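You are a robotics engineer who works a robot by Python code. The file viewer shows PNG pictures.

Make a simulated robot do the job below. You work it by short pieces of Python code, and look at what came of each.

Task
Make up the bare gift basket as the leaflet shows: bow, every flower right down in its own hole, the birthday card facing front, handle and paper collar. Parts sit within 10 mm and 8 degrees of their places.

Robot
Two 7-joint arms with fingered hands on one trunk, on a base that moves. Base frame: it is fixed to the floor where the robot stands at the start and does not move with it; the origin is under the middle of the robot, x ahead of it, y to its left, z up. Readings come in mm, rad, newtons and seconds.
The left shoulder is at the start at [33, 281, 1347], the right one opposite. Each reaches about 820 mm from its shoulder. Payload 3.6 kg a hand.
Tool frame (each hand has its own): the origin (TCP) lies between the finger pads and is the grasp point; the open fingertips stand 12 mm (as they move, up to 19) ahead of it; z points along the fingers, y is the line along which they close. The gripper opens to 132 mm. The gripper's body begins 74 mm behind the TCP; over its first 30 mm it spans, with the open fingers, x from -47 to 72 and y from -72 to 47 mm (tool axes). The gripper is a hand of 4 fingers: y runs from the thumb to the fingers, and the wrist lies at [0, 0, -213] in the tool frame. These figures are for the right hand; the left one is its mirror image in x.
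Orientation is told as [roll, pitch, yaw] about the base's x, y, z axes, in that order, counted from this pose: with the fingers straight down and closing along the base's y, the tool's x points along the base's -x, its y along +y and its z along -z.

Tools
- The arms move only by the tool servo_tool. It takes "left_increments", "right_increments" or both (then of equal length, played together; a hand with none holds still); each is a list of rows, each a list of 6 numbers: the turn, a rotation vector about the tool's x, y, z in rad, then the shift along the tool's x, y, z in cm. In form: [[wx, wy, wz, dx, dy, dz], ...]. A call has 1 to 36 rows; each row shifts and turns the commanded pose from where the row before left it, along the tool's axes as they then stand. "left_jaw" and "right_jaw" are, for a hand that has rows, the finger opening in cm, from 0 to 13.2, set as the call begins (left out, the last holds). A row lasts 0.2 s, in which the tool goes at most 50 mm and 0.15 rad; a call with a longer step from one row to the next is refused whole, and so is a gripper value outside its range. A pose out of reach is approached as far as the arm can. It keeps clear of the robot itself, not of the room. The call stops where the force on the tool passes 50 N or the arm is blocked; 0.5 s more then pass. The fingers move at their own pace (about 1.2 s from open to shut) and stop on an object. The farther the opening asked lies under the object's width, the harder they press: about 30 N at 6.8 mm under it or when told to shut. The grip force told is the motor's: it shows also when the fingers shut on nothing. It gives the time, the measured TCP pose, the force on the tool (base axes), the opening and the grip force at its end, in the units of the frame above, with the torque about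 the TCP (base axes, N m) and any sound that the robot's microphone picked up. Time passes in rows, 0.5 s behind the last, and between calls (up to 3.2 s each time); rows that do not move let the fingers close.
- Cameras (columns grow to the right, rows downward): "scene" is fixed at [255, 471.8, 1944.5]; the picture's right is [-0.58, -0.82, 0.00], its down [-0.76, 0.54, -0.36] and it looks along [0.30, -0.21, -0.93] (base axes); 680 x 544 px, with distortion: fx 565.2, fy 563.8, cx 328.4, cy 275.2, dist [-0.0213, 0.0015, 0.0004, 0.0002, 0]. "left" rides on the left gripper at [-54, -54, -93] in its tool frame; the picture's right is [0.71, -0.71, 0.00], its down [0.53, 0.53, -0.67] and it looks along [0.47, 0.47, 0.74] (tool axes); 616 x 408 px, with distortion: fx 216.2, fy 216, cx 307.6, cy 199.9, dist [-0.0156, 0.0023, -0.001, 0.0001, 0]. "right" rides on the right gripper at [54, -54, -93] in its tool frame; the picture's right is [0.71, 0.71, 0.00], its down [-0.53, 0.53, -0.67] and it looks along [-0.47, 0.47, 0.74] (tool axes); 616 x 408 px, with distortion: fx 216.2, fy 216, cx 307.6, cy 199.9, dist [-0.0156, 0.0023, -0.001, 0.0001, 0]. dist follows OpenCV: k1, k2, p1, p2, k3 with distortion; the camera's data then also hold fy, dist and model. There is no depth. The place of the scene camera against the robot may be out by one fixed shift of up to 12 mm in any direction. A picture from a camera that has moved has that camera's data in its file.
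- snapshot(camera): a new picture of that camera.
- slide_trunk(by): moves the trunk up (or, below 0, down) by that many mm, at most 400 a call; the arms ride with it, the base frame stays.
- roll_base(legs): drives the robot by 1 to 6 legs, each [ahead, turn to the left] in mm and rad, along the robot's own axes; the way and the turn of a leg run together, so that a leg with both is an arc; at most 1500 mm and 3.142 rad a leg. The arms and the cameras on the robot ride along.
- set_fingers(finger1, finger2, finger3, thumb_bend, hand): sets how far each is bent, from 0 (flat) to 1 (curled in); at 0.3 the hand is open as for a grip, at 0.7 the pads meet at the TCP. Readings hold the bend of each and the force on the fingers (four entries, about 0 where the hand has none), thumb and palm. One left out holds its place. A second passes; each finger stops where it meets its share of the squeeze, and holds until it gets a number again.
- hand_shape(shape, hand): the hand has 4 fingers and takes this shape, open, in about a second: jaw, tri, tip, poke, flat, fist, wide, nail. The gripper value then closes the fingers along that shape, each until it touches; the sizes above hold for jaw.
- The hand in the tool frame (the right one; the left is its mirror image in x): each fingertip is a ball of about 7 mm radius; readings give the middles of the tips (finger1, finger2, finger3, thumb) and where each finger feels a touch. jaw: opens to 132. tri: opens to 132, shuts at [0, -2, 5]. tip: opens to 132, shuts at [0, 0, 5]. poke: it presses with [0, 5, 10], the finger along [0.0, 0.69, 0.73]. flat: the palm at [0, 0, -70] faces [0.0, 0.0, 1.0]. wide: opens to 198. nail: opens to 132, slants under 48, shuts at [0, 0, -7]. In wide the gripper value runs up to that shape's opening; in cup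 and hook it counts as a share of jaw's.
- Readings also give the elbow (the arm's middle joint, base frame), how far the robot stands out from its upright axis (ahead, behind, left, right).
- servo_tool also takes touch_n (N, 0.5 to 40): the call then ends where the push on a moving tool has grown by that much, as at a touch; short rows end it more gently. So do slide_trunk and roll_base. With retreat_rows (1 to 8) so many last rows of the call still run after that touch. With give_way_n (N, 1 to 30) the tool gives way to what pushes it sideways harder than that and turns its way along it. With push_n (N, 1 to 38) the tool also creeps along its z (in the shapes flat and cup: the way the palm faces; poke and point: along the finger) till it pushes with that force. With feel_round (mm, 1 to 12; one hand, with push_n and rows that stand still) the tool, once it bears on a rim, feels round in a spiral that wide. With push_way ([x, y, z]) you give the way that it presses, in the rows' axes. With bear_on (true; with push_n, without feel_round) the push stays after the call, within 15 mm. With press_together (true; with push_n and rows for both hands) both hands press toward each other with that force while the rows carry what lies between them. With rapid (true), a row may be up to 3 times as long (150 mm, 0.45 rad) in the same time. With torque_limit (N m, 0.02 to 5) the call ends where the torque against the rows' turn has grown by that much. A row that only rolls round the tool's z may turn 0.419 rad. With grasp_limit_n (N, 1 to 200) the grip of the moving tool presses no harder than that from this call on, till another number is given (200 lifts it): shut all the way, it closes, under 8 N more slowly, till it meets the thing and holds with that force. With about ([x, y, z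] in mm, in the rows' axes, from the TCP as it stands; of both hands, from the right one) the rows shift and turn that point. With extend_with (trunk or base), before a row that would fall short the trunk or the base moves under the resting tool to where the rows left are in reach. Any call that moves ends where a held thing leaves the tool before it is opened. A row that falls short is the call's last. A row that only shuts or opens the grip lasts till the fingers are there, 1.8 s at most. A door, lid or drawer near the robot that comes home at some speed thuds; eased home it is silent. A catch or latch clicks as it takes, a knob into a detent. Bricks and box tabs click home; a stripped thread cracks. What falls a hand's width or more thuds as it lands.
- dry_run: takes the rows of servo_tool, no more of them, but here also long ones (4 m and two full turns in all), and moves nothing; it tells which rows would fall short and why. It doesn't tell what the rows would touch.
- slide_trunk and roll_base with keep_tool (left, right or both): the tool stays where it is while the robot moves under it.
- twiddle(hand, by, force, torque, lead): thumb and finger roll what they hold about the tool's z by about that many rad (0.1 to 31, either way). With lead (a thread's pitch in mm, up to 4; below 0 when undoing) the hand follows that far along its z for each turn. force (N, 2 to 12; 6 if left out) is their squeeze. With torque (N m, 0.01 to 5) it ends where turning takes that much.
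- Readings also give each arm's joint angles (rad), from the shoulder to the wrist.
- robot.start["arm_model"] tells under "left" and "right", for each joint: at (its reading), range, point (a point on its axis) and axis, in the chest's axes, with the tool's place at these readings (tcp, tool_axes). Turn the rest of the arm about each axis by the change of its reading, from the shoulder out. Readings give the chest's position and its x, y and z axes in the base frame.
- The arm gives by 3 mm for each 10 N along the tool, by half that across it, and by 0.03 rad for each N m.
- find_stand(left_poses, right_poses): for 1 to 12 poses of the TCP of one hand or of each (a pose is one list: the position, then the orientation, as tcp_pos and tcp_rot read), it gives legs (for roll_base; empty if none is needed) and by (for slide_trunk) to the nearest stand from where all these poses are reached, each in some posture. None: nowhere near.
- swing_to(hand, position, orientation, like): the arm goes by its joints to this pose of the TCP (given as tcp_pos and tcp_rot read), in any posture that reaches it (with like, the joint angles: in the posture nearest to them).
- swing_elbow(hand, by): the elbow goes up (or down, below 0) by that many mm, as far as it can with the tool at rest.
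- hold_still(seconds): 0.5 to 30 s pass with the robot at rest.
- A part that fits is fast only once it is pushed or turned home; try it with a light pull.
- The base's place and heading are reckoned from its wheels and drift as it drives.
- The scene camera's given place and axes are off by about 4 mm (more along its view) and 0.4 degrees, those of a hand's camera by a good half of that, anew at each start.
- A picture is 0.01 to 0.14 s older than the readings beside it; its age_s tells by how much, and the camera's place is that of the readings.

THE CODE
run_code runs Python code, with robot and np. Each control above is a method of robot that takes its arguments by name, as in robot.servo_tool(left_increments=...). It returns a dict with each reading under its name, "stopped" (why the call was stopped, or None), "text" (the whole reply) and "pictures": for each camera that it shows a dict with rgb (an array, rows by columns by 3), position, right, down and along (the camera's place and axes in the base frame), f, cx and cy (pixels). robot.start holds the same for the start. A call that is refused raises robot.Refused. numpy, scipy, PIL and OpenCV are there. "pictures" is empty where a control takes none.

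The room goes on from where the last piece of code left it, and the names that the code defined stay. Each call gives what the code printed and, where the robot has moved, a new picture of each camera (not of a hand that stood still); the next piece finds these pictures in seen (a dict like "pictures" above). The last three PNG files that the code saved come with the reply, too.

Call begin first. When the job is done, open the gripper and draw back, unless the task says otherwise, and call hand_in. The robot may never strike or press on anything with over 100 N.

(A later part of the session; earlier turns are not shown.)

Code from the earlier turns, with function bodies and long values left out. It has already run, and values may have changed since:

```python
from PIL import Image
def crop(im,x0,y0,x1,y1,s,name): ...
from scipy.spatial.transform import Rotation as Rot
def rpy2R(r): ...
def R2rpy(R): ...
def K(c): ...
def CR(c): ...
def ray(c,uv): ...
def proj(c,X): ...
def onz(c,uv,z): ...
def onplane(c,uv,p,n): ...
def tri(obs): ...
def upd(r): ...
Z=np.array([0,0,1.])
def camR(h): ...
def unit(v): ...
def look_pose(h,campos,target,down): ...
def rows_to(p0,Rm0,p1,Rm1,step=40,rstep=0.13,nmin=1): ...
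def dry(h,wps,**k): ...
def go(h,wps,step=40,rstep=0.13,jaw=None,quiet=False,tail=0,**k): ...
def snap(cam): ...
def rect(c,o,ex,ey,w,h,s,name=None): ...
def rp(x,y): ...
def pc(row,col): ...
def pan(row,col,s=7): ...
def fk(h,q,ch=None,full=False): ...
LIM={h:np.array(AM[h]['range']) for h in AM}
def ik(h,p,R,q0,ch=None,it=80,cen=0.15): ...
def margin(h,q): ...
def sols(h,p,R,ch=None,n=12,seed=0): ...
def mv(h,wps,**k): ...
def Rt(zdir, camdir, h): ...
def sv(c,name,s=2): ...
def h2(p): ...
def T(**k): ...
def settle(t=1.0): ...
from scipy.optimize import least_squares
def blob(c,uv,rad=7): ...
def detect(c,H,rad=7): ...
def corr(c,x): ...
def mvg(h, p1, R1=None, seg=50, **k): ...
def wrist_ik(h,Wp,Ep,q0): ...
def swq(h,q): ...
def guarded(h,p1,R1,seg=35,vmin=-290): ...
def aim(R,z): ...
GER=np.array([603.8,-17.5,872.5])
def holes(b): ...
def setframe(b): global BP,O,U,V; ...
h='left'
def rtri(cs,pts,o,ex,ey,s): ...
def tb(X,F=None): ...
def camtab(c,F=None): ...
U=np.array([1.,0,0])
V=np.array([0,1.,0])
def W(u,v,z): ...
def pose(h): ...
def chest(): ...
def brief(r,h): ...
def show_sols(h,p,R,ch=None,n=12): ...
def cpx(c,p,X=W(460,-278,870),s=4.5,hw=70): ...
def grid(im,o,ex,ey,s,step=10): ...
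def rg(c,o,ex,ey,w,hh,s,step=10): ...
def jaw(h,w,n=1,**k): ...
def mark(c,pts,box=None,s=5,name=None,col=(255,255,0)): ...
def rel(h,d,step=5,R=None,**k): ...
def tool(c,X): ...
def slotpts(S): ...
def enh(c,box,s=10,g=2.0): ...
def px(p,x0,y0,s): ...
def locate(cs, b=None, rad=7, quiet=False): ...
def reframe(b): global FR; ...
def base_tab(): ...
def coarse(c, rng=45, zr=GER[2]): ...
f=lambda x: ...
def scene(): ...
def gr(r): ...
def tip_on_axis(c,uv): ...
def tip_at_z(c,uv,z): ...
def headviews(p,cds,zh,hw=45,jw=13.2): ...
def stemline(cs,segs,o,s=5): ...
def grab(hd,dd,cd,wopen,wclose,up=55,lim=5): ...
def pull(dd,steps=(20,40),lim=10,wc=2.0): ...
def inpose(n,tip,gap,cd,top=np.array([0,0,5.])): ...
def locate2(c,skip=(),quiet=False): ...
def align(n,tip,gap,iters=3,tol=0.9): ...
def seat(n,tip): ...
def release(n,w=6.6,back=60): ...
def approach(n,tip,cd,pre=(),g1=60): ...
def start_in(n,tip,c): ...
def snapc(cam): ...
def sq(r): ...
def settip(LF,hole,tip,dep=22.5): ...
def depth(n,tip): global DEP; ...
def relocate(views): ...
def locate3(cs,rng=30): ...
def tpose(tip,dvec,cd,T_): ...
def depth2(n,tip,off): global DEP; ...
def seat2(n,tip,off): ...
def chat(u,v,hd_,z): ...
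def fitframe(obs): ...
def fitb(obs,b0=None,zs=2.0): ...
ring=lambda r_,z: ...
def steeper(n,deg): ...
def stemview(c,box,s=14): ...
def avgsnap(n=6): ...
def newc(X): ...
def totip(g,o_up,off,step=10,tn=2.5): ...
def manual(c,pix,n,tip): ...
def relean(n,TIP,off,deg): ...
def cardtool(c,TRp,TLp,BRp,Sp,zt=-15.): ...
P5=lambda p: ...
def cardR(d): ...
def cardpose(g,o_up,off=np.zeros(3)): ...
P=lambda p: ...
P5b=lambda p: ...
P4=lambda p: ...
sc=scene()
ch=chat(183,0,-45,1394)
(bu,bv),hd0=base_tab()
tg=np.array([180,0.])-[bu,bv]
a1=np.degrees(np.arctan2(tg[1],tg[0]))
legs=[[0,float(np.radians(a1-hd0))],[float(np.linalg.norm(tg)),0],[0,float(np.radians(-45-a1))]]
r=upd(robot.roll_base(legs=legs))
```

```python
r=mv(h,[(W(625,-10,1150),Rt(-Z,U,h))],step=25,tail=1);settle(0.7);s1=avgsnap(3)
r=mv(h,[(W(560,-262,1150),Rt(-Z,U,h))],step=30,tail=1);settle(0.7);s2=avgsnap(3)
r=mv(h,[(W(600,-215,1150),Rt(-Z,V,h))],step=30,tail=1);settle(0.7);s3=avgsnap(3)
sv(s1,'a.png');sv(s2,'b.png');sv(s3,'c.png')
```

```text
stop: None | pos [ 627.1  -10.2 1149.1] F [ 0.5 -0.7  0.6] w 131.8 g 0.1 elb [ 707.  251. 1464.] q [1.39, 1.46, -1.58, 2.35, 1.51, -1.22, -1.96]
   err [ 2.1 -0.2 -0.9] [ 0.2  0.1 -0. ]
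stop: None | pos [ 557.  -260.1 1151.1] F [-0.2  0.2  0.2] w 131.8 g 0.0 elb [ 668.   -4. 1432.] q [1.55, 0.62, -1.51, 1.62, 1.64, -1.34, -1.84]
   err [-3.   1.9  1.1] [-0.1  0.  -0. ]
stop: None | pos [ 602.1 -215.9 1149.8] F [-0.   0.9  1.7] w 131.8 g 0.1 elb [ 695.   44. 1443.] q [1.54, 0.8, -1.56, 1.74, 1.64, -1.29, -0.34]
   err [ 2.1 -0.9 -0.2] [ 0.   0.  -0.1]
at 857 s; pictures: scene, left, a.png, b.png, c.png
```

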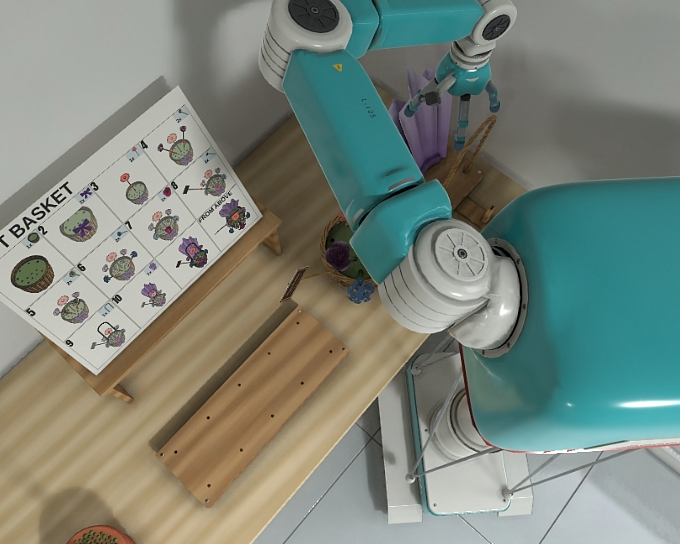

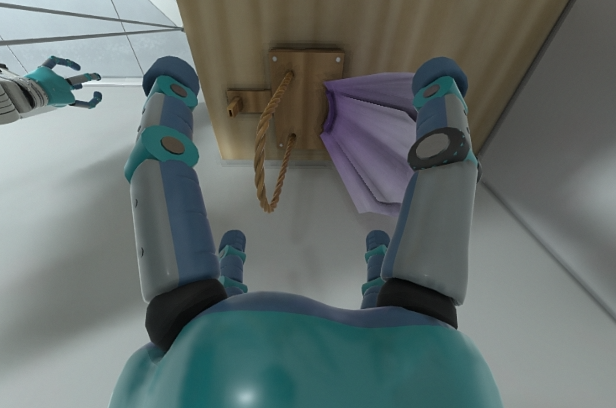

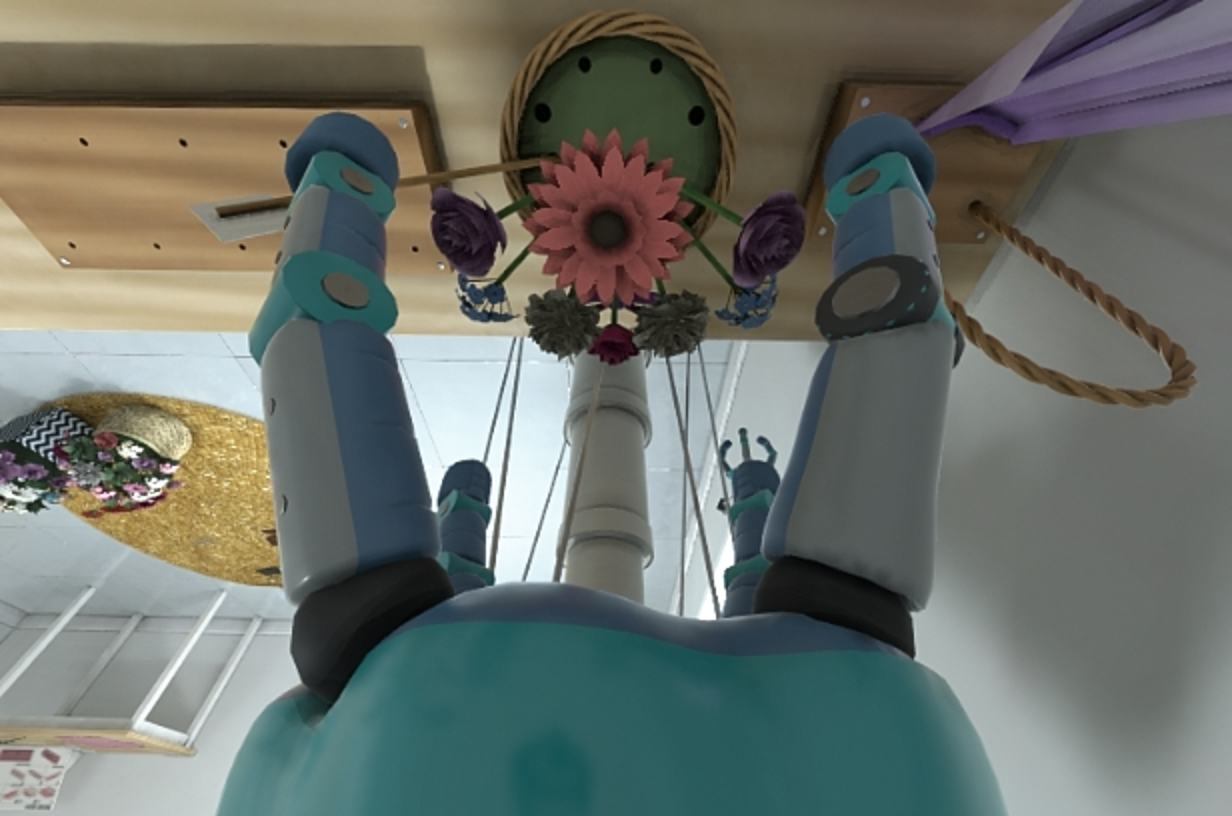

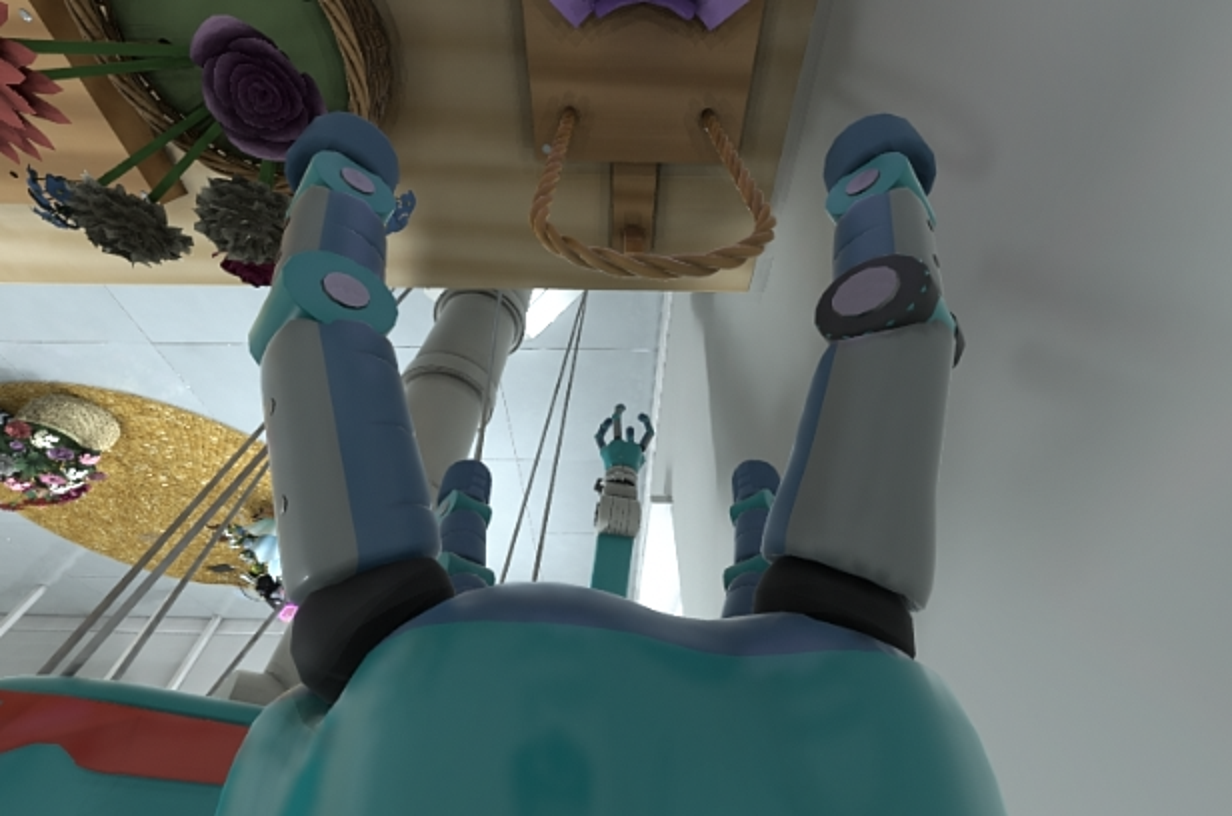

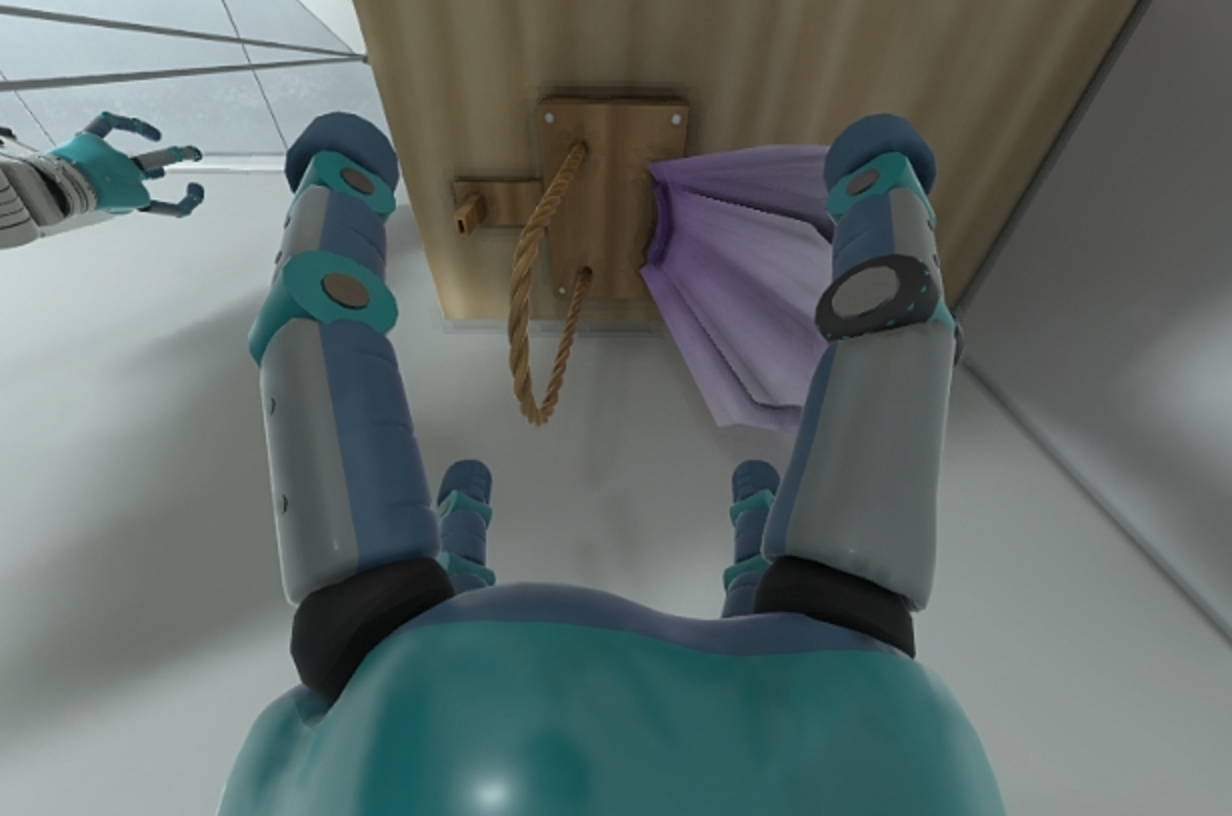

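```python
obs=[(s1,W(617.3,363,832.5),h2((183,143)),1.0),(s1,W(617.3,448.5,832.5),h2((84,141)),1.0),(s1,W(525.5,192.8,832.5),h2((415,249)),1.0),(s1,W(525.5,448.5,832.5),h2((157,246)),1.0),
(s1,W(579.5,-326.5,832.5),h2((976,207)),1),(s2,W(579.5,-214,832.5),h2((570,114)),.7),(s2,W(579.5,-326.5,832.5),h2((707,116)),.7),(s3,W(579.5,-214,832.5),h2((580,147)),.7),(s3,W(579.5,-326.5,832.5),h2((585,274)),.7)]
for c,X,p,s in obs: print(X,onz(c,p,832.5))
b=fitframe(obs);reframe(b)
Rz=Rot.from_euler('z',b[3]).as_matrix()
def recam(c):
    c=dict(c)
    for k in ('position','tp'): c[k]=(np.array(c[k])-b[:3])@Rz+GER
    for k in ('right','down','along'): c[k]=np.array(c[k])@Rz
    c['tR']=Rz.T@c['tR'];return c
s1,s2,s3=recam(s1),recam(s2),recam(s3)
for c,X,p,s in zip([s1]*5+[s2,s2,s3,s3],*list(zip(*obs))[1:]): print(X,onz(c,p,832.5))
BPOSE=fitb([(s1,k,blob(s1,h2(p),5)) for k,p in (('colL',(585,65)),('colR',(656,66)),('hanL',(542,113)),('hanR',(696,116)))]);HB=holes(BPOSE)
```

```text
[617.3 363.  832.5] [622.5 354.1 832.5]
[617.3 448.5 832.5] [624.5 438.1 832.5]
[525.5 192.8 832.5] [530.3 185.1 832.5]
[525.5 448.5 832.5] [534.  439.9 832.5]
[ 579.5 -326.5  832.5] [ 571.5 -340.   832.5]
[ 579.5 -214.   832.5] [ 575.8 -226.   832.5]
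[ 579.5 -326.5  832.5] [ 574.4 -336.3  832.5]
[ 579.5 -214.   832.5] [ 571.6 -221.9  832.5]
[ 579.5 -326.5  832.5] [ 570.3 -335.1  832.5]
frame off [ -1.1 -10.2   0. ] yaw -1.08 res [ 0.5 -0.6 -0.2 -0.4  0.8  0.9  0.3  0.4 -1.7 -0.6 -2.   1.2 -0.3  1.9  2.7  1.7  1.7  0.7  0. ]
[617.3 363.  832.5] [616.3 364.5 832.5]
[617.3 448.5 832.5] [616.8 448.5 832.5]
[525.5 192.8 832.5] [527.3 193.9 832.5]
[525.5 448.5 832.5] [526.3 448.6 832.5]
[ 579.5 -326.5  832.5] [ 578.5 -330.3  832.5]
[ 579.5 -214.   832.5] [ 580.6 -216.3  832.5]
[ 579.5 -326.5  832.5] [ 581.3 -326.6  832.5]
[ 579.5 -214.   832.5] [ 576.3 -212.3  832.5]
[ 579.5 -326.5  832.5] [ 577.1 -325.5  832.5]
basket [11.3 15.2 -0.7] yaw 0.22 res 0.5 0.2
at 857 s; pictures: none, as the robot has not moved
```

```python
pts=[(s2,p) for p in [(556,160),(541,210),(548,237),(590,257),(655,265),(720,259),(757,241),(765,218),(740,172)]]+[(s3,p) for p in [(550,200),(528,245),(519,300),(519,350),(527,395),(540,415),(553,385),(570,330)]]+[(s1,p) for p in [(1050,263),(1130,320),(1178,358),(1184,380),(1150,398),(1090,394),(1010,364)]]
def arch(x,N=400):
    H,th,B,du,dv=x;t=np.linspace(0,np.pi,N);zz=np.linspace(0,H-B,N)
    loc=np.vstack([np.c_[56.2*np.cos(t),H-B+B*np.sin(t)],np.c_[np.full(N,56.2),zz],np.c_[np.full(N,-56.2),zz]])
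    return np.c_[579.5+du+loc[:,1]*np.sin(th),-270.2+dv+loc[:,0],832.5+loc[:,1]*np.cos(th)]
def f(x):
    A=arch(x);return [np.linalg.norm(proj(c,A)-h2(p),axis=1).min() for c,p in pts]+[x[3]/3,x[4]/3]
s=least_squares(f,[240,-0.05,56,0,0],x_scale=[1,.01,1,1,1],diff_step=None,loss='soft_l1',jac='3-point');print(s.x,np.degrees(s.x[1]),s.fun)
from scipy.optimize import minimize
s=minimize(lambda x:np.sum(np.square(f(x))),s.x,method='Nelder-Mead',options=dict(initial_simplex=np.vstack([s.x,s.x+np.diag([5,.02,8,2,2])]),maxfev=600));AX=s.x;print(AX,np.degrees(AX[1]),np.array(f(AX)));A=arch(AX);HTOP=A[np.argmax(A[:,2])];print(HTOP)
Image.fromarray(np.hstack([mark(s2,A[::12],(250,30,400,220),4),mark(s3,A[::12],(230,40,380,230),4)])).save('a.png')
```

```text
[244.5  -0.1  52.4  -3.   -1. ] -3.296502085721324 [ 0.1  0.6  0.8  1.1  2.   2.1  2.7  0.3  1.4  1.8  1.5  1.5  1.1  0.5  3.6  1.7  0.3  0.4  0.2  0.8  1.2  1.3  2.   1.7 -1.  -0.3]
[244.6  -0.1  54.2  -3.2  -0.6] -3.2637167626095804 [ 0.4  1.   0.8  1.1  2.   2.   2.   0.6  1.7  1.6  1.4  1.5  1.1  0.5  3.3  1.6  0.2  0.6  0.4  1.4  2.   1.3  1.9  1.7 -1.1 -0.2]
[ 562.4 -270.6 1076.7]
at 857 s; pictures: a.png
```

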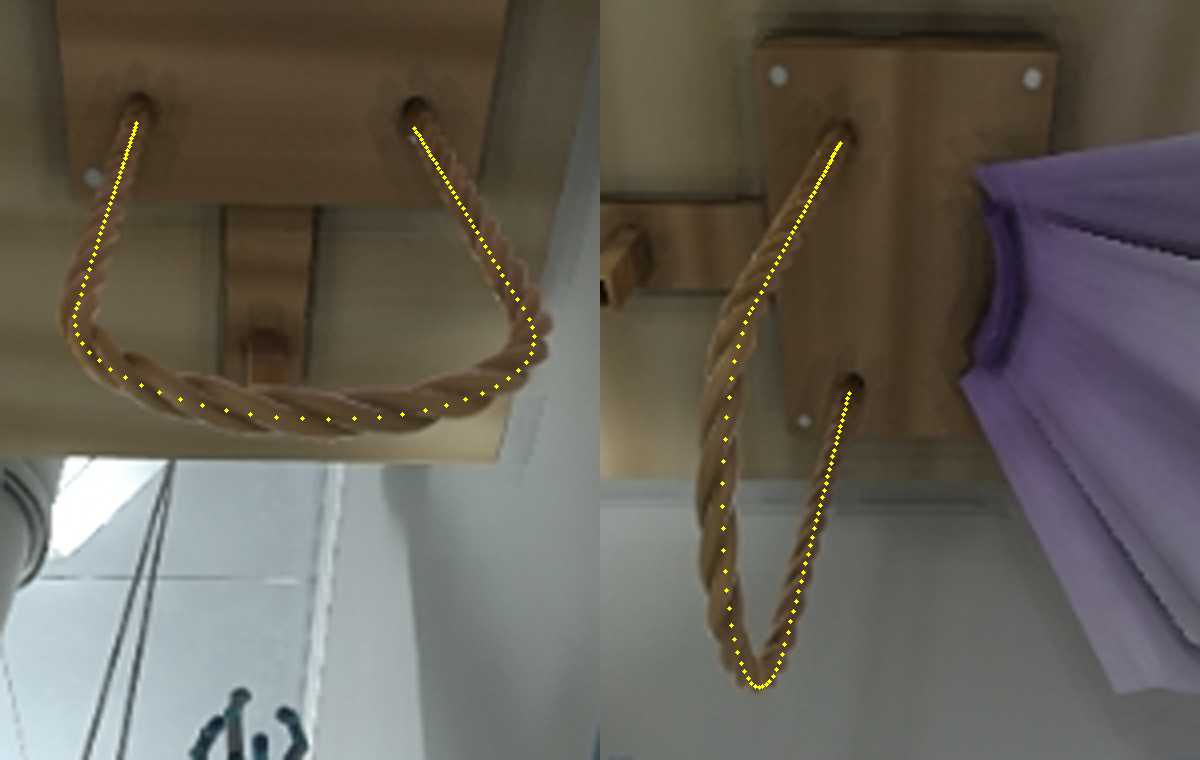

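```python
dd=W(np.sin(AX[1]),0,np.cos(AX[1]))
r=mv(h,[(HTOP+dd*70,Rt(-dd,V,h))],step=20,jaw=7,quiet=True)
r=mv(h,[(HTOP+dd*38,Rt(-dd,V,h))],step=8,tail=1,touch_n=3);settle(0.7);t1=avgsnap(3)
r=mv(h,[(HTOP+dd*38,Rt(-dd,U,h))],tail=1);settle(0.7);t2=avgsnap(3)
Image.fromarray(np.hstack([mark(t1,A[::12],(230,30,390,260),4),mark(t2,A[::12],(188,30,428,260),4)])).save('a.png')
```

```text
stop: None | pos [ 561.  -270.6 1115.5] F [ 0.1  0.8 -0.3] w 70.1 g 0.1 elb [ 652.  -18. 1419.] q [1.55, 0.52, -1.6, 1.53, 1.58, -1.28, -0.27]
   err [0.8 0.  0.8] [ 0.2 -0.1 -0.1]
stop: None | pos [ 558.9 -271.6 1113.2] F [ 0.1 -0.   0.6] w 70.1 g 0.1 elb [ 651.  -16. 1415.] q [1.55, 0.52, -1.59, 1.53, 1.58, -1.29, -1.83]
   err [-1.4 -1.  -1.5] [ 0.3 -0.1  0.2]
at 865 s; pictures: scene, left, a.png
```

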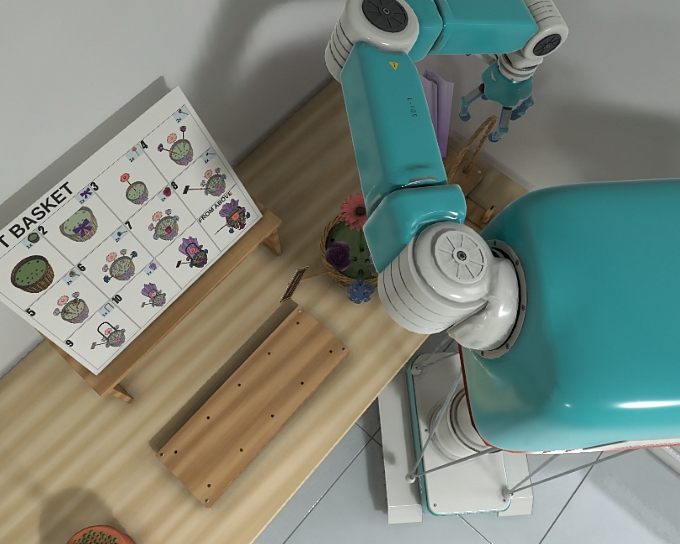

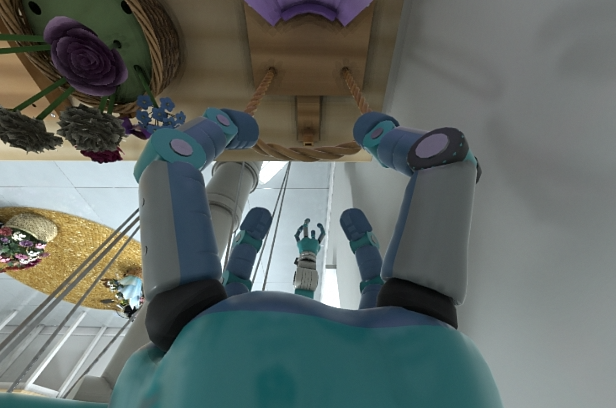

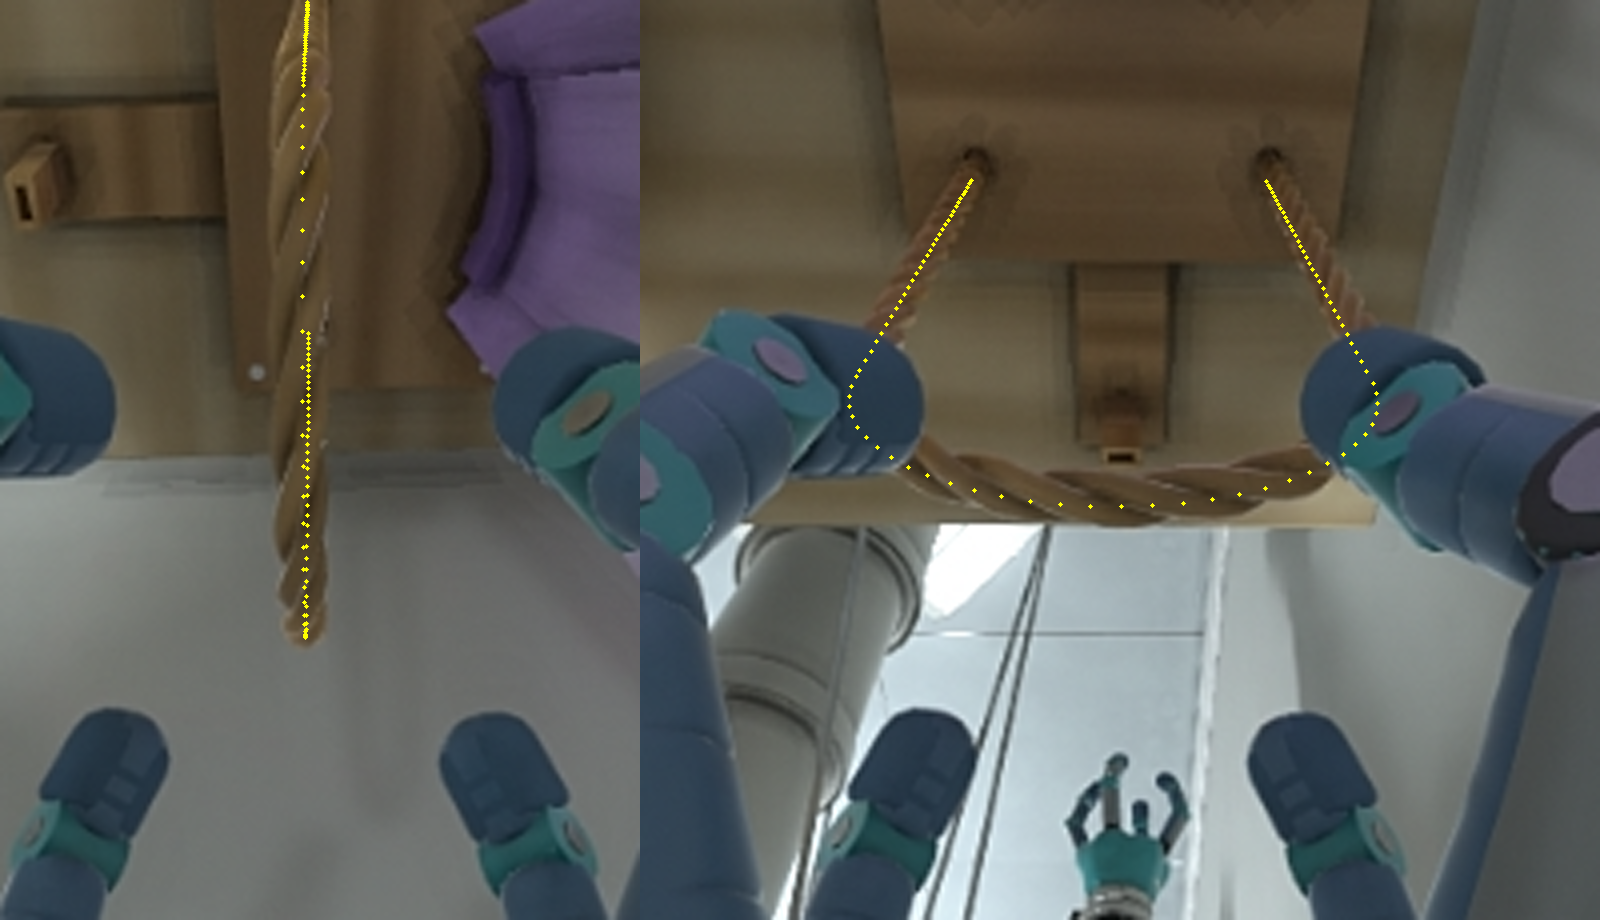

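```python
hd=HTOP-dd*2+U*0.5
r=jaw(h,4.5,2)
r=mv(h,[(hd+dd*5,None)],step=5,touch_n=2.5,tail=1);ca=snapc(h)
r=jaw(h,0.0,10,grasp_limit_n=5);brief(r,h);gr(r);print(sq(r));cb=avgsnap(2)
Image.fromarray(np.hstack([enh(k,(218,40,398,260),4,1.2) for k in (ca,cb)])).save('a.png')
```

```text
stop: None | pos [ 563.7 -268.  1080.3] F [-0.7  0.1  0. ] w 43.7 g 0.0 elb [ 654.  -15. 1395.] q [1.49, 0.49, -1.62, 1.49, 1.53, -1.24, -1.84]
   err [1.  2.6 0.5] [0.1 0.1 0. ]
stop: None | pos [ 563.4 -267.8 1080.4] F [-0.1  0.7  0.5] w 8.7 g 5.1 elb [ 654.  -15. 1395.] q [1.49, 0.49, -1.62, 1.49, 1.53, -1.24, -1.84]
 w 8.7 tips [[-12.2, -0.1, 5.2], [0.2, 14.0, 6.4], [15.4, -0.4, 4.7], [-0.1, -11.3, 5.9]] 
 F [4.2, 6.3, 5.4, 0.0, 7.4, 0.0] touch [[-9.1, 3.1, 4.4], [-3.5, 10.8, 5.4], [10.7, -3.4, 4.8], [3.2, -8.6, 6.3]]
-0.3250000000000002
at 871 s; pictures: scene, left, a.png
```

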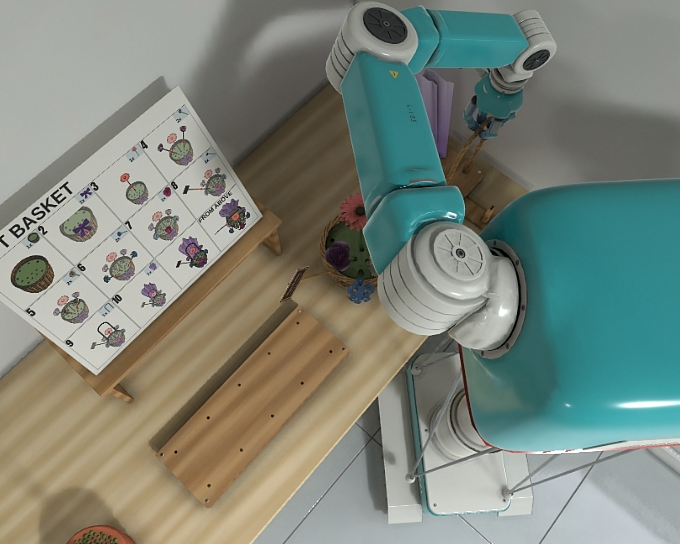

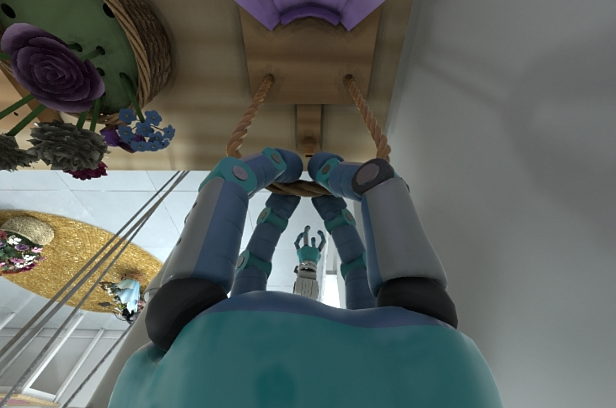

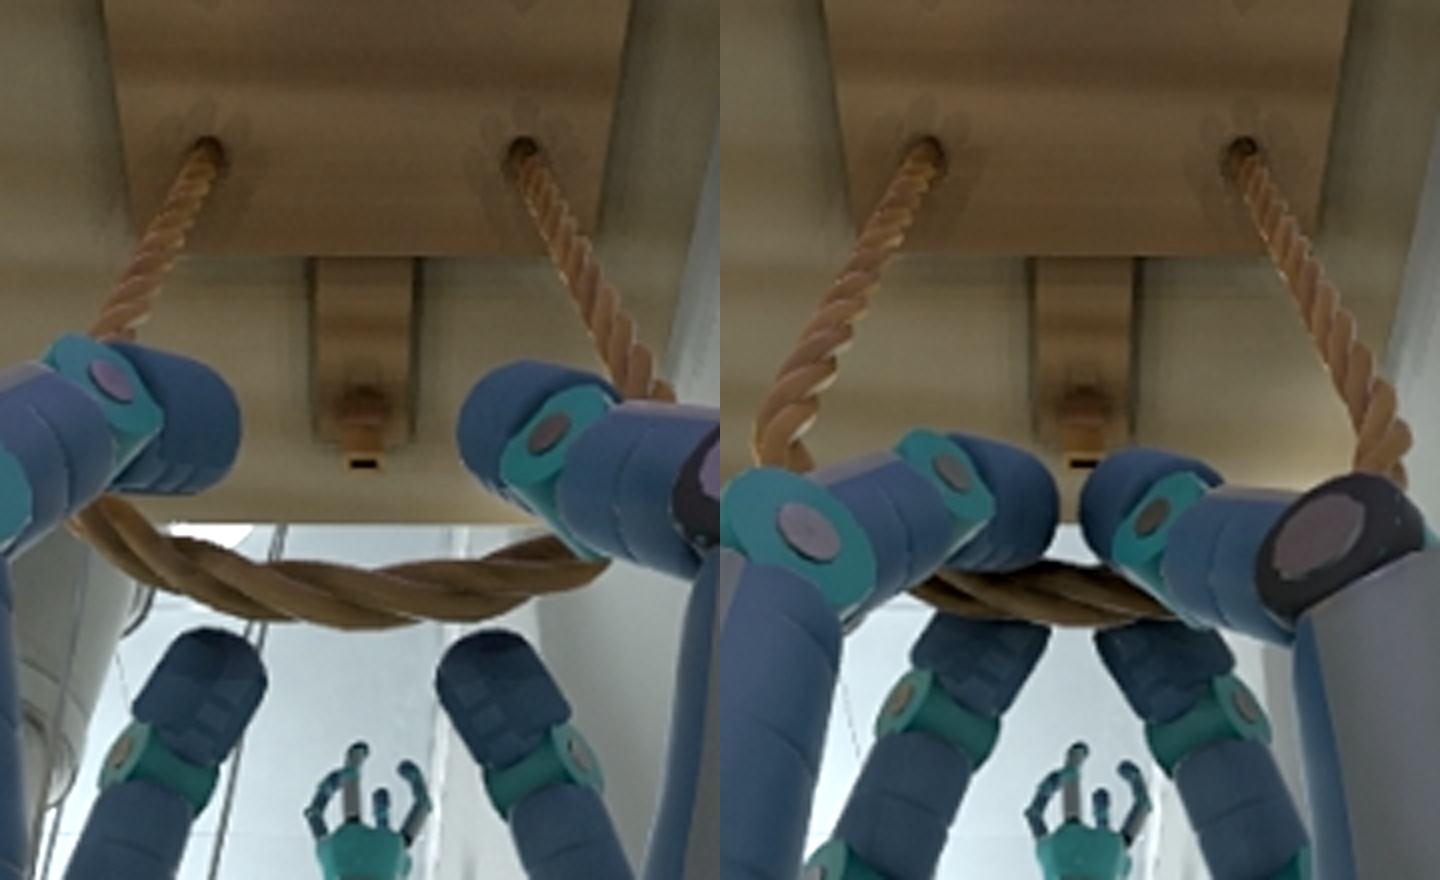

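```python
r=jaw(h,0.0,4,grasp_limit_n=16);gr(r);LF=[avgsnap(2)]
for s_ in (20,8,8,25):
    r=rel(h,dd*s_,step=4,tail=1,touch_n=6);LF.append(avgsnap(2))
    if r['stopped']: break
gr(r)
Image.fromarray(np.vstack([enh(k,(250,60,370,95),9,1.5) for k in LF])).save('a.png')
```

```text
w 0.0 tips [[-8.9, -0.4, 6.3], [0.0, 8.7, 5.9], [9.2, 0.4, 4.7], [0.0, -7.4, 7.2]] 
 F [0.1, 0.0, 0.1, 0.1, 0.1, 0.0] touch None
stop: None | pos [ 561.7 -269.2 1098.8] F [-0.6  0.3  0.2] w 0.0 g 15.8 elb [ 655.  -18. 1407.] q [1.52, 0.51, -1.6, 1.52, 1.55, -1.27, -1.83]
   err [-0.5 -1.3 -1.8] [0. 0. 0.]
stop: None | pos [ 562.4 -268.7 1107.3] F [-0.1 -1.   0.2] w 0.0 g 16.5 elb [ 654.  -14. 1409.] q [1.53, 0.52, -1.59, 1.52, 1.56, -1.29, -1.83]
   err [1.2 0.5 0.5] [ 0.3 -0.1 -0. ]
stop: None | pos [ 561.3 -268.5 1116.7] F [0.4 0.3 0. ] w 0.0 g 16.4 elb [ 657.  -16. 1416.] q [1.54, 0.53, -1.58, 1.54, 1.57, -1.3, -1.83]
   err [-0.6  0.2  1.4] [-0.2  0.2 -0. ]
stop: None | pos [ 561.7 -269.2 1141.6] F [ 0.7 -0.4  0.2] w 0.0 g 15.8 elb [ 659.  -12. 1428.] q [1.57, 0.55, -1.55, 1.55, 1.6, -1.34, -1.83]
   err [ 1.8 -0.7 -0.1] [0. 0. 0.]
 w 0.0 tips [[-5.0, 0.0, 6.4], [0.5, 5.0, 6.1], [5.0, 0.3, 5.0], [0.1, -4.8, 5.6]] 
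 F [0.0, 0.0, 0.1, 0.0, 0.2, 0.0] touch None
at 877 s; pictures: scene, left, a.png
```

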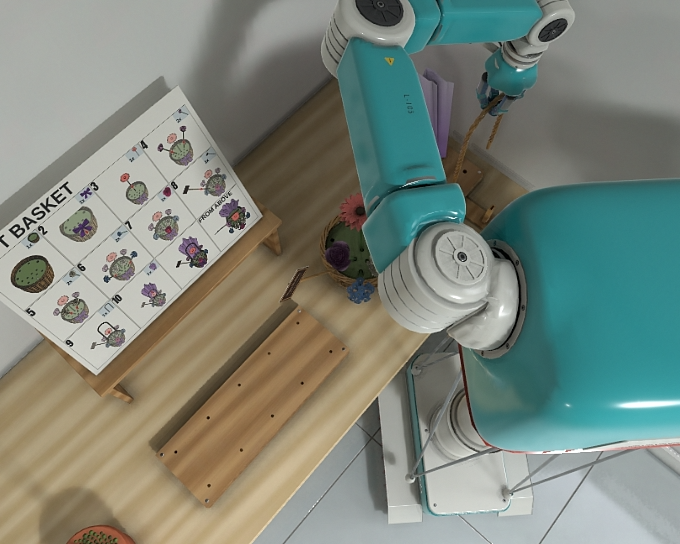

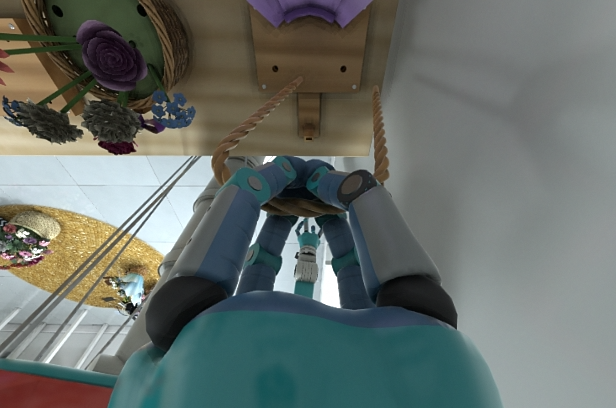

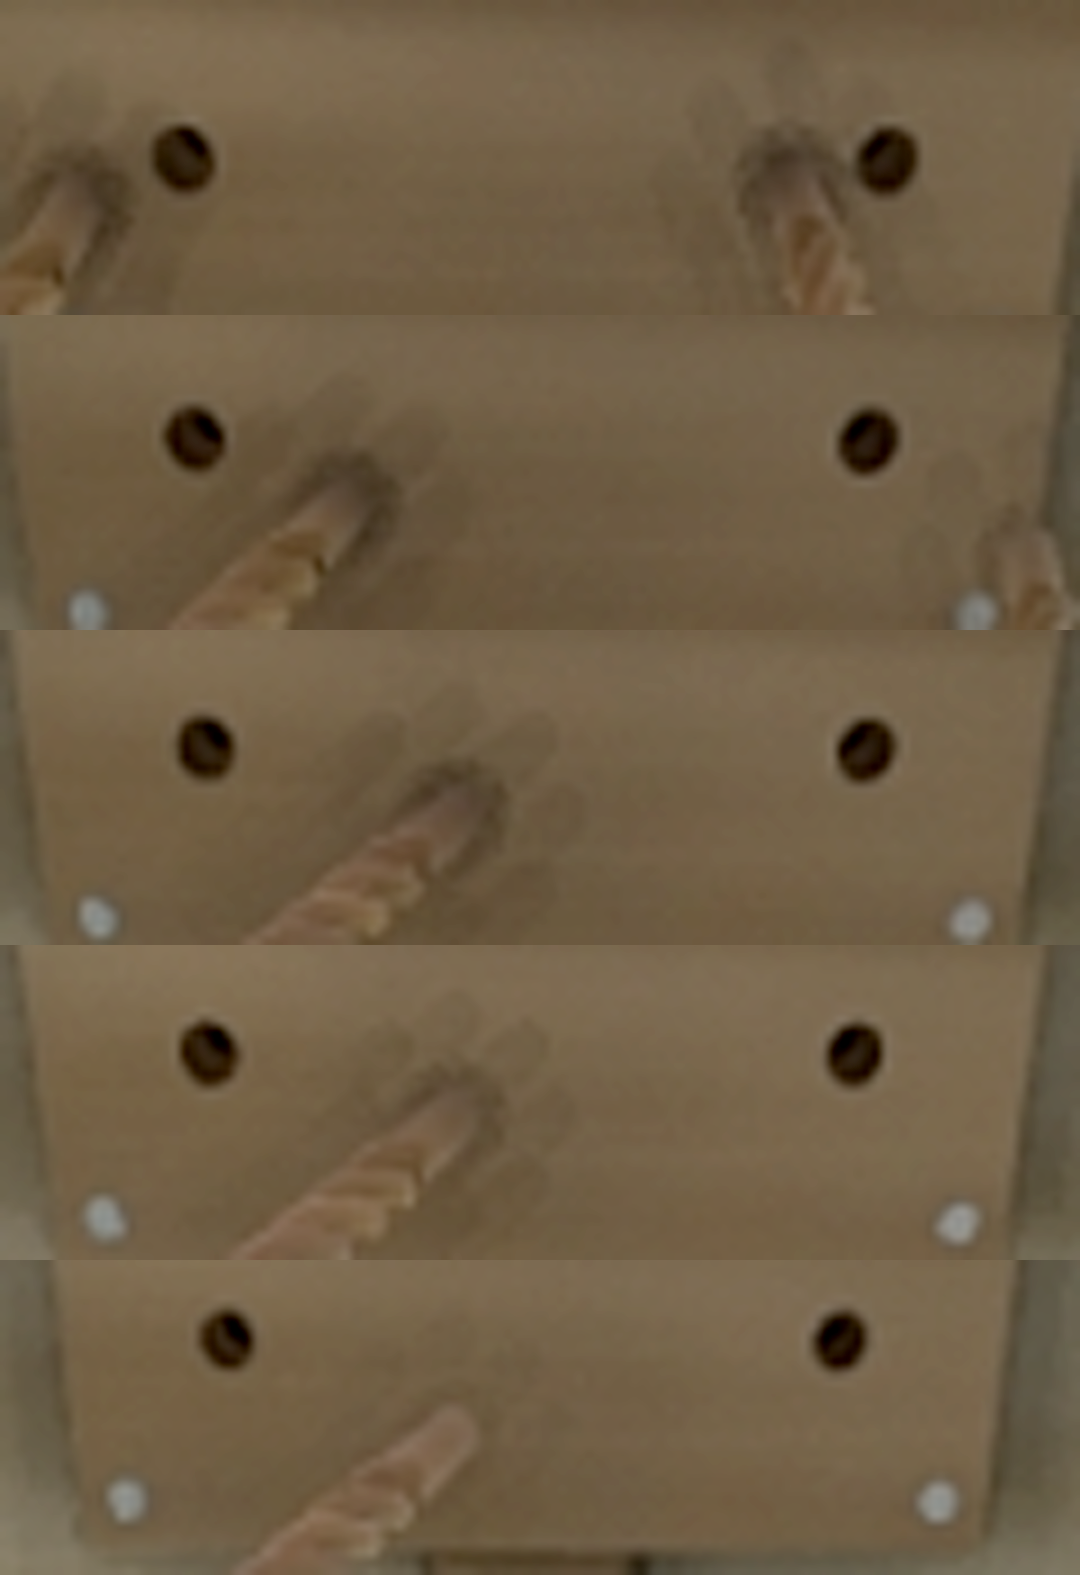

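```python
settle(1.0);c=avgsnap(3);sc=scene()
Image.fromarray(enh(c,(190,50,420,240),5,1.3)).save('a.png');crop(sc['rgb'],430,60,540,210,7,'b.png')
Image.fromarray(np.vstack([enh(k,(190,50,420,230),2,1.3) for k in LF[:4]])).save('c.png')
```

```text
at 878 s; pictures: scene, a.png, b.png, c.png
```

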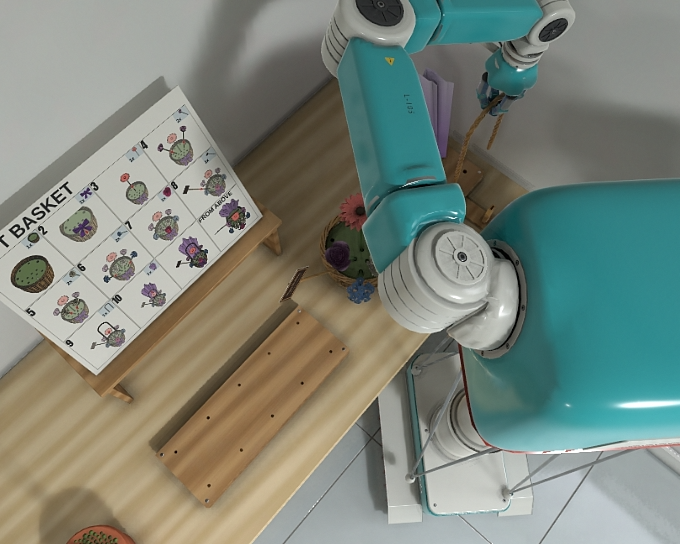

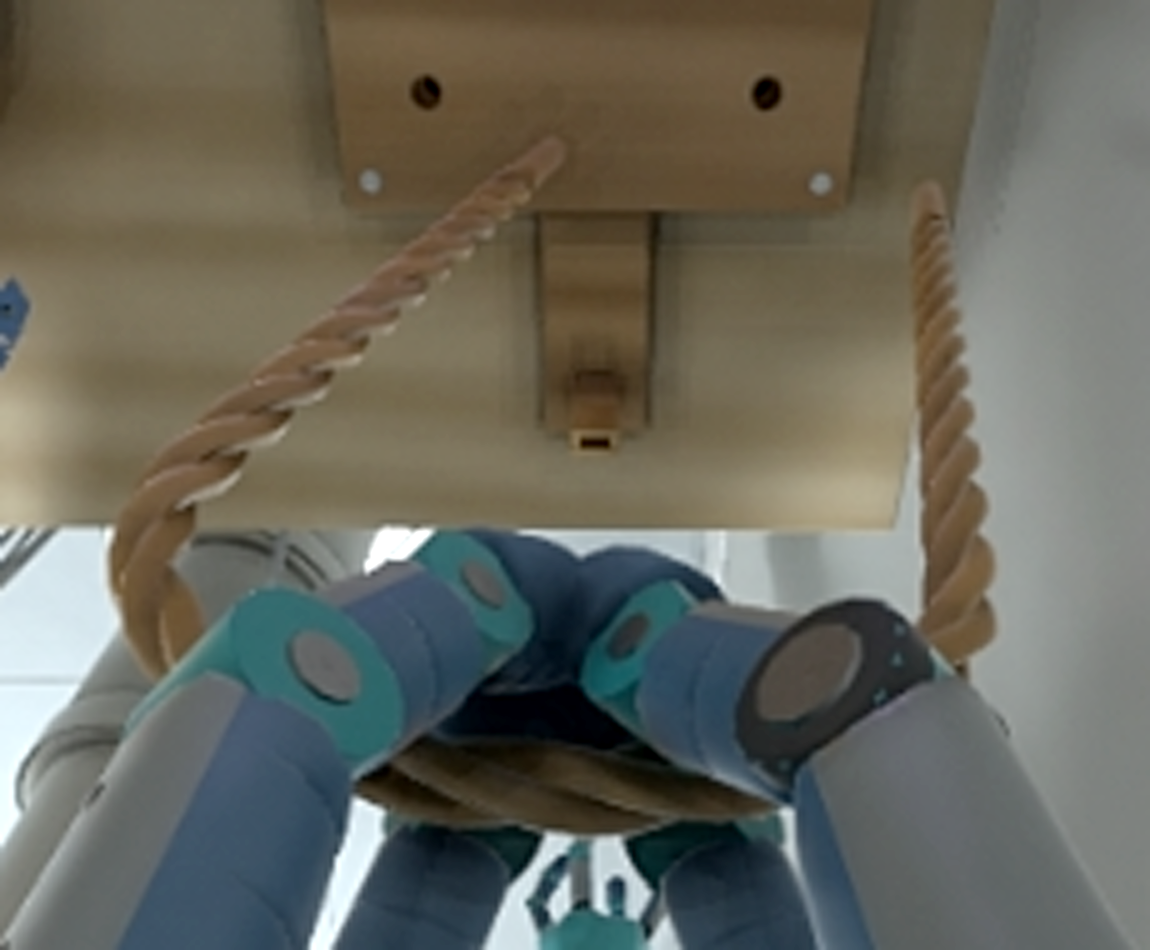

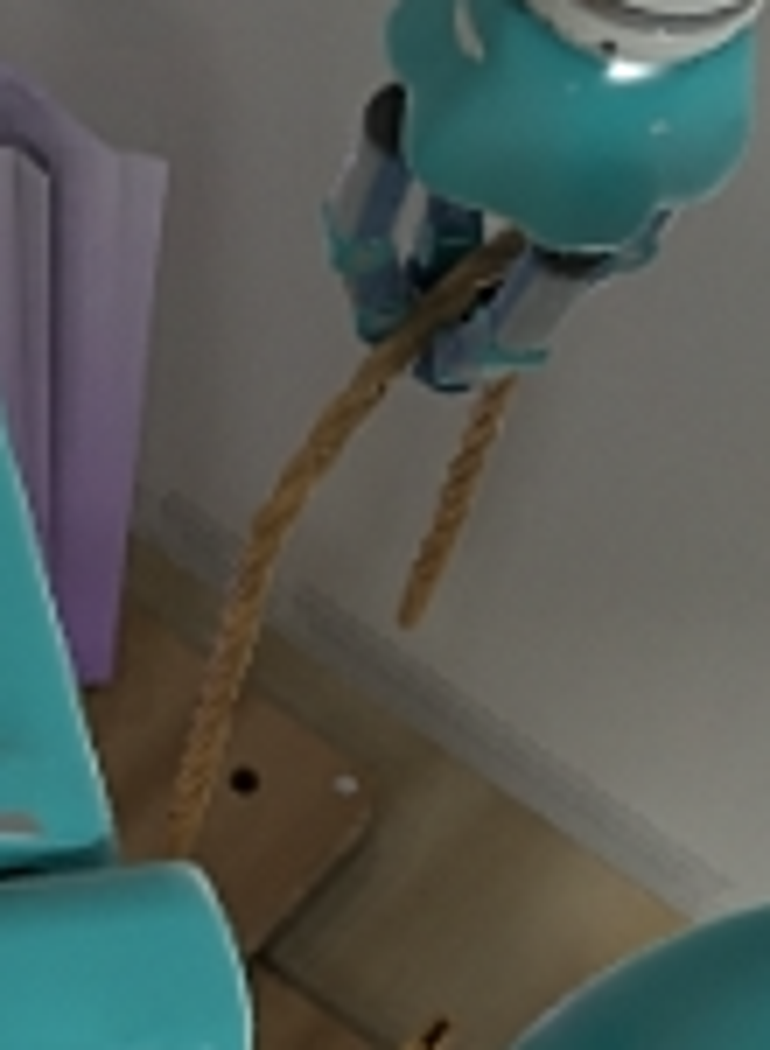

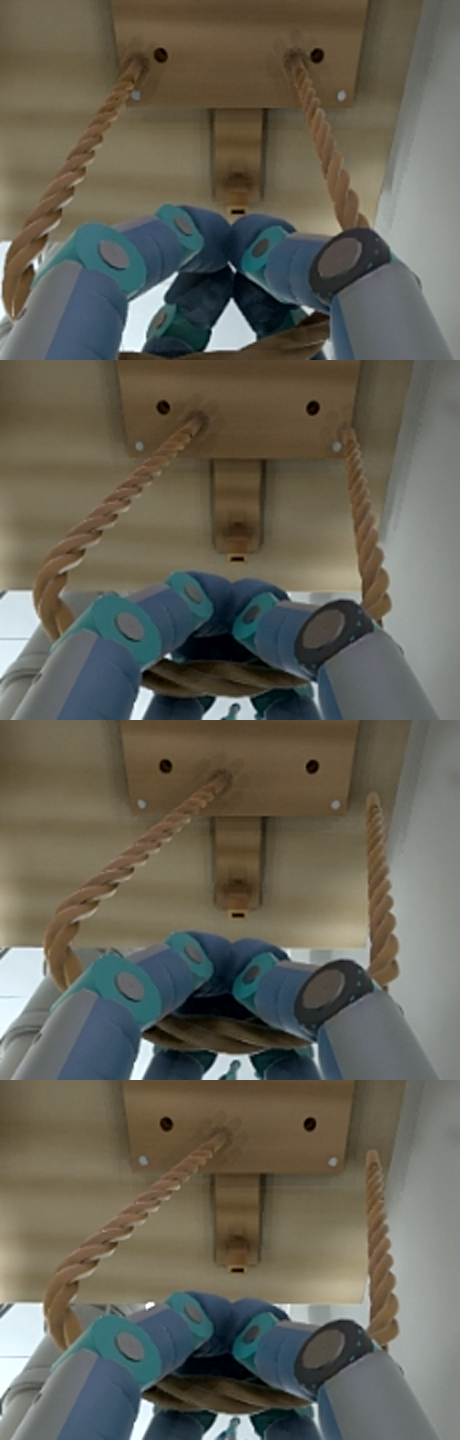

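```python
def hmodel(L=276.,B=54.2,N=150):
    t=np.linspace(0,np.pi,N);zz=np.linspace(-L,-B,N)
    loc=np.vstack([np.c_[56.2*np.cos(t),-B+B*np.sin(t)],np.c_[np.full(N,56.2),zz],np.c_[np.full(N,-56.2),zz]])
    return np.c_[np.zeros(len(loc)),loc]
def hfit(pts,tips,x0,L=None,prior=None):
    def f(x):
        LL=x[6] if L is None else L
        Q=Rot.from_rotvec(x[3:6]).as_matrix();A=hmodel(LL)@Q.T+x[:3];out=[]
        for c_,p in pts:
            Pp=proj(c_,A);i=np.argsort(np.linalg.norm(Pp-p,axis=1))[:2];e=unit(np.r_[Pp[i[1]]-Pp[i[0]],0])[:2]
            out.append(abs((p[0]-Pp[i[0],0])*e[1]-(p[1]-Pp[i[0],1])*e[0]))
        for c_,sg,p,wt in tips: out+=list((proj(c_,Q@W(0,56.2*sg,-LL)+x[:3])[0]-p)*wt)
        out.append((x[6]-276)/5)
        if prior: out+=list(prior(x))
        return np.array(out)
    s=least_squares(f,x0,x_scale=[1,1,1,.005,.005,.005,1],diff_step=None);x=s.x;Q=Rot.from_rotvec(x[3:6]).as_matrix();LL=x[6] if L is None else L
    T=[Q@W(0,56.2*sg,-LL)+x[:3] for sg in (1,-1)];print('top',x[:3],'rot',np.degrees(x[3:6]),'L',round(LL,1),'tips',T,'res',np.abs(s.fun).max().round(1));return x,T
Pa=lambda p: px(p,190,50,5);Pb=lambda p: px(p,430,60,7)
pts=[(c,Pa(p)) for p in [(400,272),(240,410),(150,520),(940,350),(960,560),(590,790)]]+[(sc,Pb(p)) for p in [(200,770),(260,550),(330,435),(430,320),(470,465)]]
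tips=[(c,1,Pa((552,151)),1),(c,-1,Pa((928,194)),1),(sc,-1,Pb((408,620)),0.5)]
x,T=hfit(pts,tips,np.r_[pose(h)[0]+Z*8,-0.17,0,0,276]);print(pose(h)[0])
```

```text
top [ 557.7 -253.8 1149.3] rot [-12.3  -2.7  -3.9] L 274.7 tips [array([ 572.5, -257.7,  869.4]), array([ 564.4, -367.3,  893. ])] res 2.5
[ 560.2 -269.1 1140.2]
at 878 s; pictures: none, as the robot has not moved
```

```python
r=mv(h,[(W(591,-226,1140),Rt(-Z,U,h))],step=4,rstep=0.01,tail=2,touch_n=3)
r=mv(h,[(W(591,-226,1103),None)],step=4,touch_n=3);ca=snapc(h)
r=mv(h,[(W(595,-248,1096),None),(W(599,-269,1092),None)],step=2.5,tail=2,touch_n=3);gr(r);settle(0.7);c=avgsnap(3);sc=scene()
Image.fromarray(np.hstack([enh(k,(190,50,420,260),3,1.3) for k in (ca,c)])).save('a.png');crop(sc['rgb'],410,60,520,210,7,'b.png')
```

```text
stop: None | pos [ 590.5 -227.  1140.3] F [ 0.6 -0.  -0.2] w 0.0 g 16.2 elb [ 686.   37. 1430.] q [1.53, 0.72, -1.54, 1.69, 1.62, -1.3, -1.89]
   err [-0.5 -1.   0.3] [-0.2 -0.3  0. ]
stop: None | pos [ 590.3 -225.1 1104.8] F [0.  0.7 0.2] w 0.0 g 15.6 elb [ 685.   33. 1406.] q [1.46, 0.69, -1.57, 1.66, 1.56, -1.25, -1.89]
   err [-0.7  0.9  1.8] [0.  0.  0.1]
stop: None | pos [ 599.4 -268.6 1090.1] F [ 0.3 -0.4  0.8] w 0.0 g 16.1 elb [ 668.    4. 1391.] q [1.47, 0.56, -1.57, 1.42, 1.59, -1.25, -2.0]
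   err [ 0.4  0.4 -1.9] [0. 0. 0.]
 w 0.0 tips [[-5.0, 0.0, 6.4], [0.5, 5.0, 6.1], [5.0, 0.3, 5.0], [0.1, -4.8, 5.6]] 
 F [0.0, 0.1, 0.0, 0.0, 0.0, 0.0] touch None
at 889 s; pictures: scene, left, a.png, b.png
```

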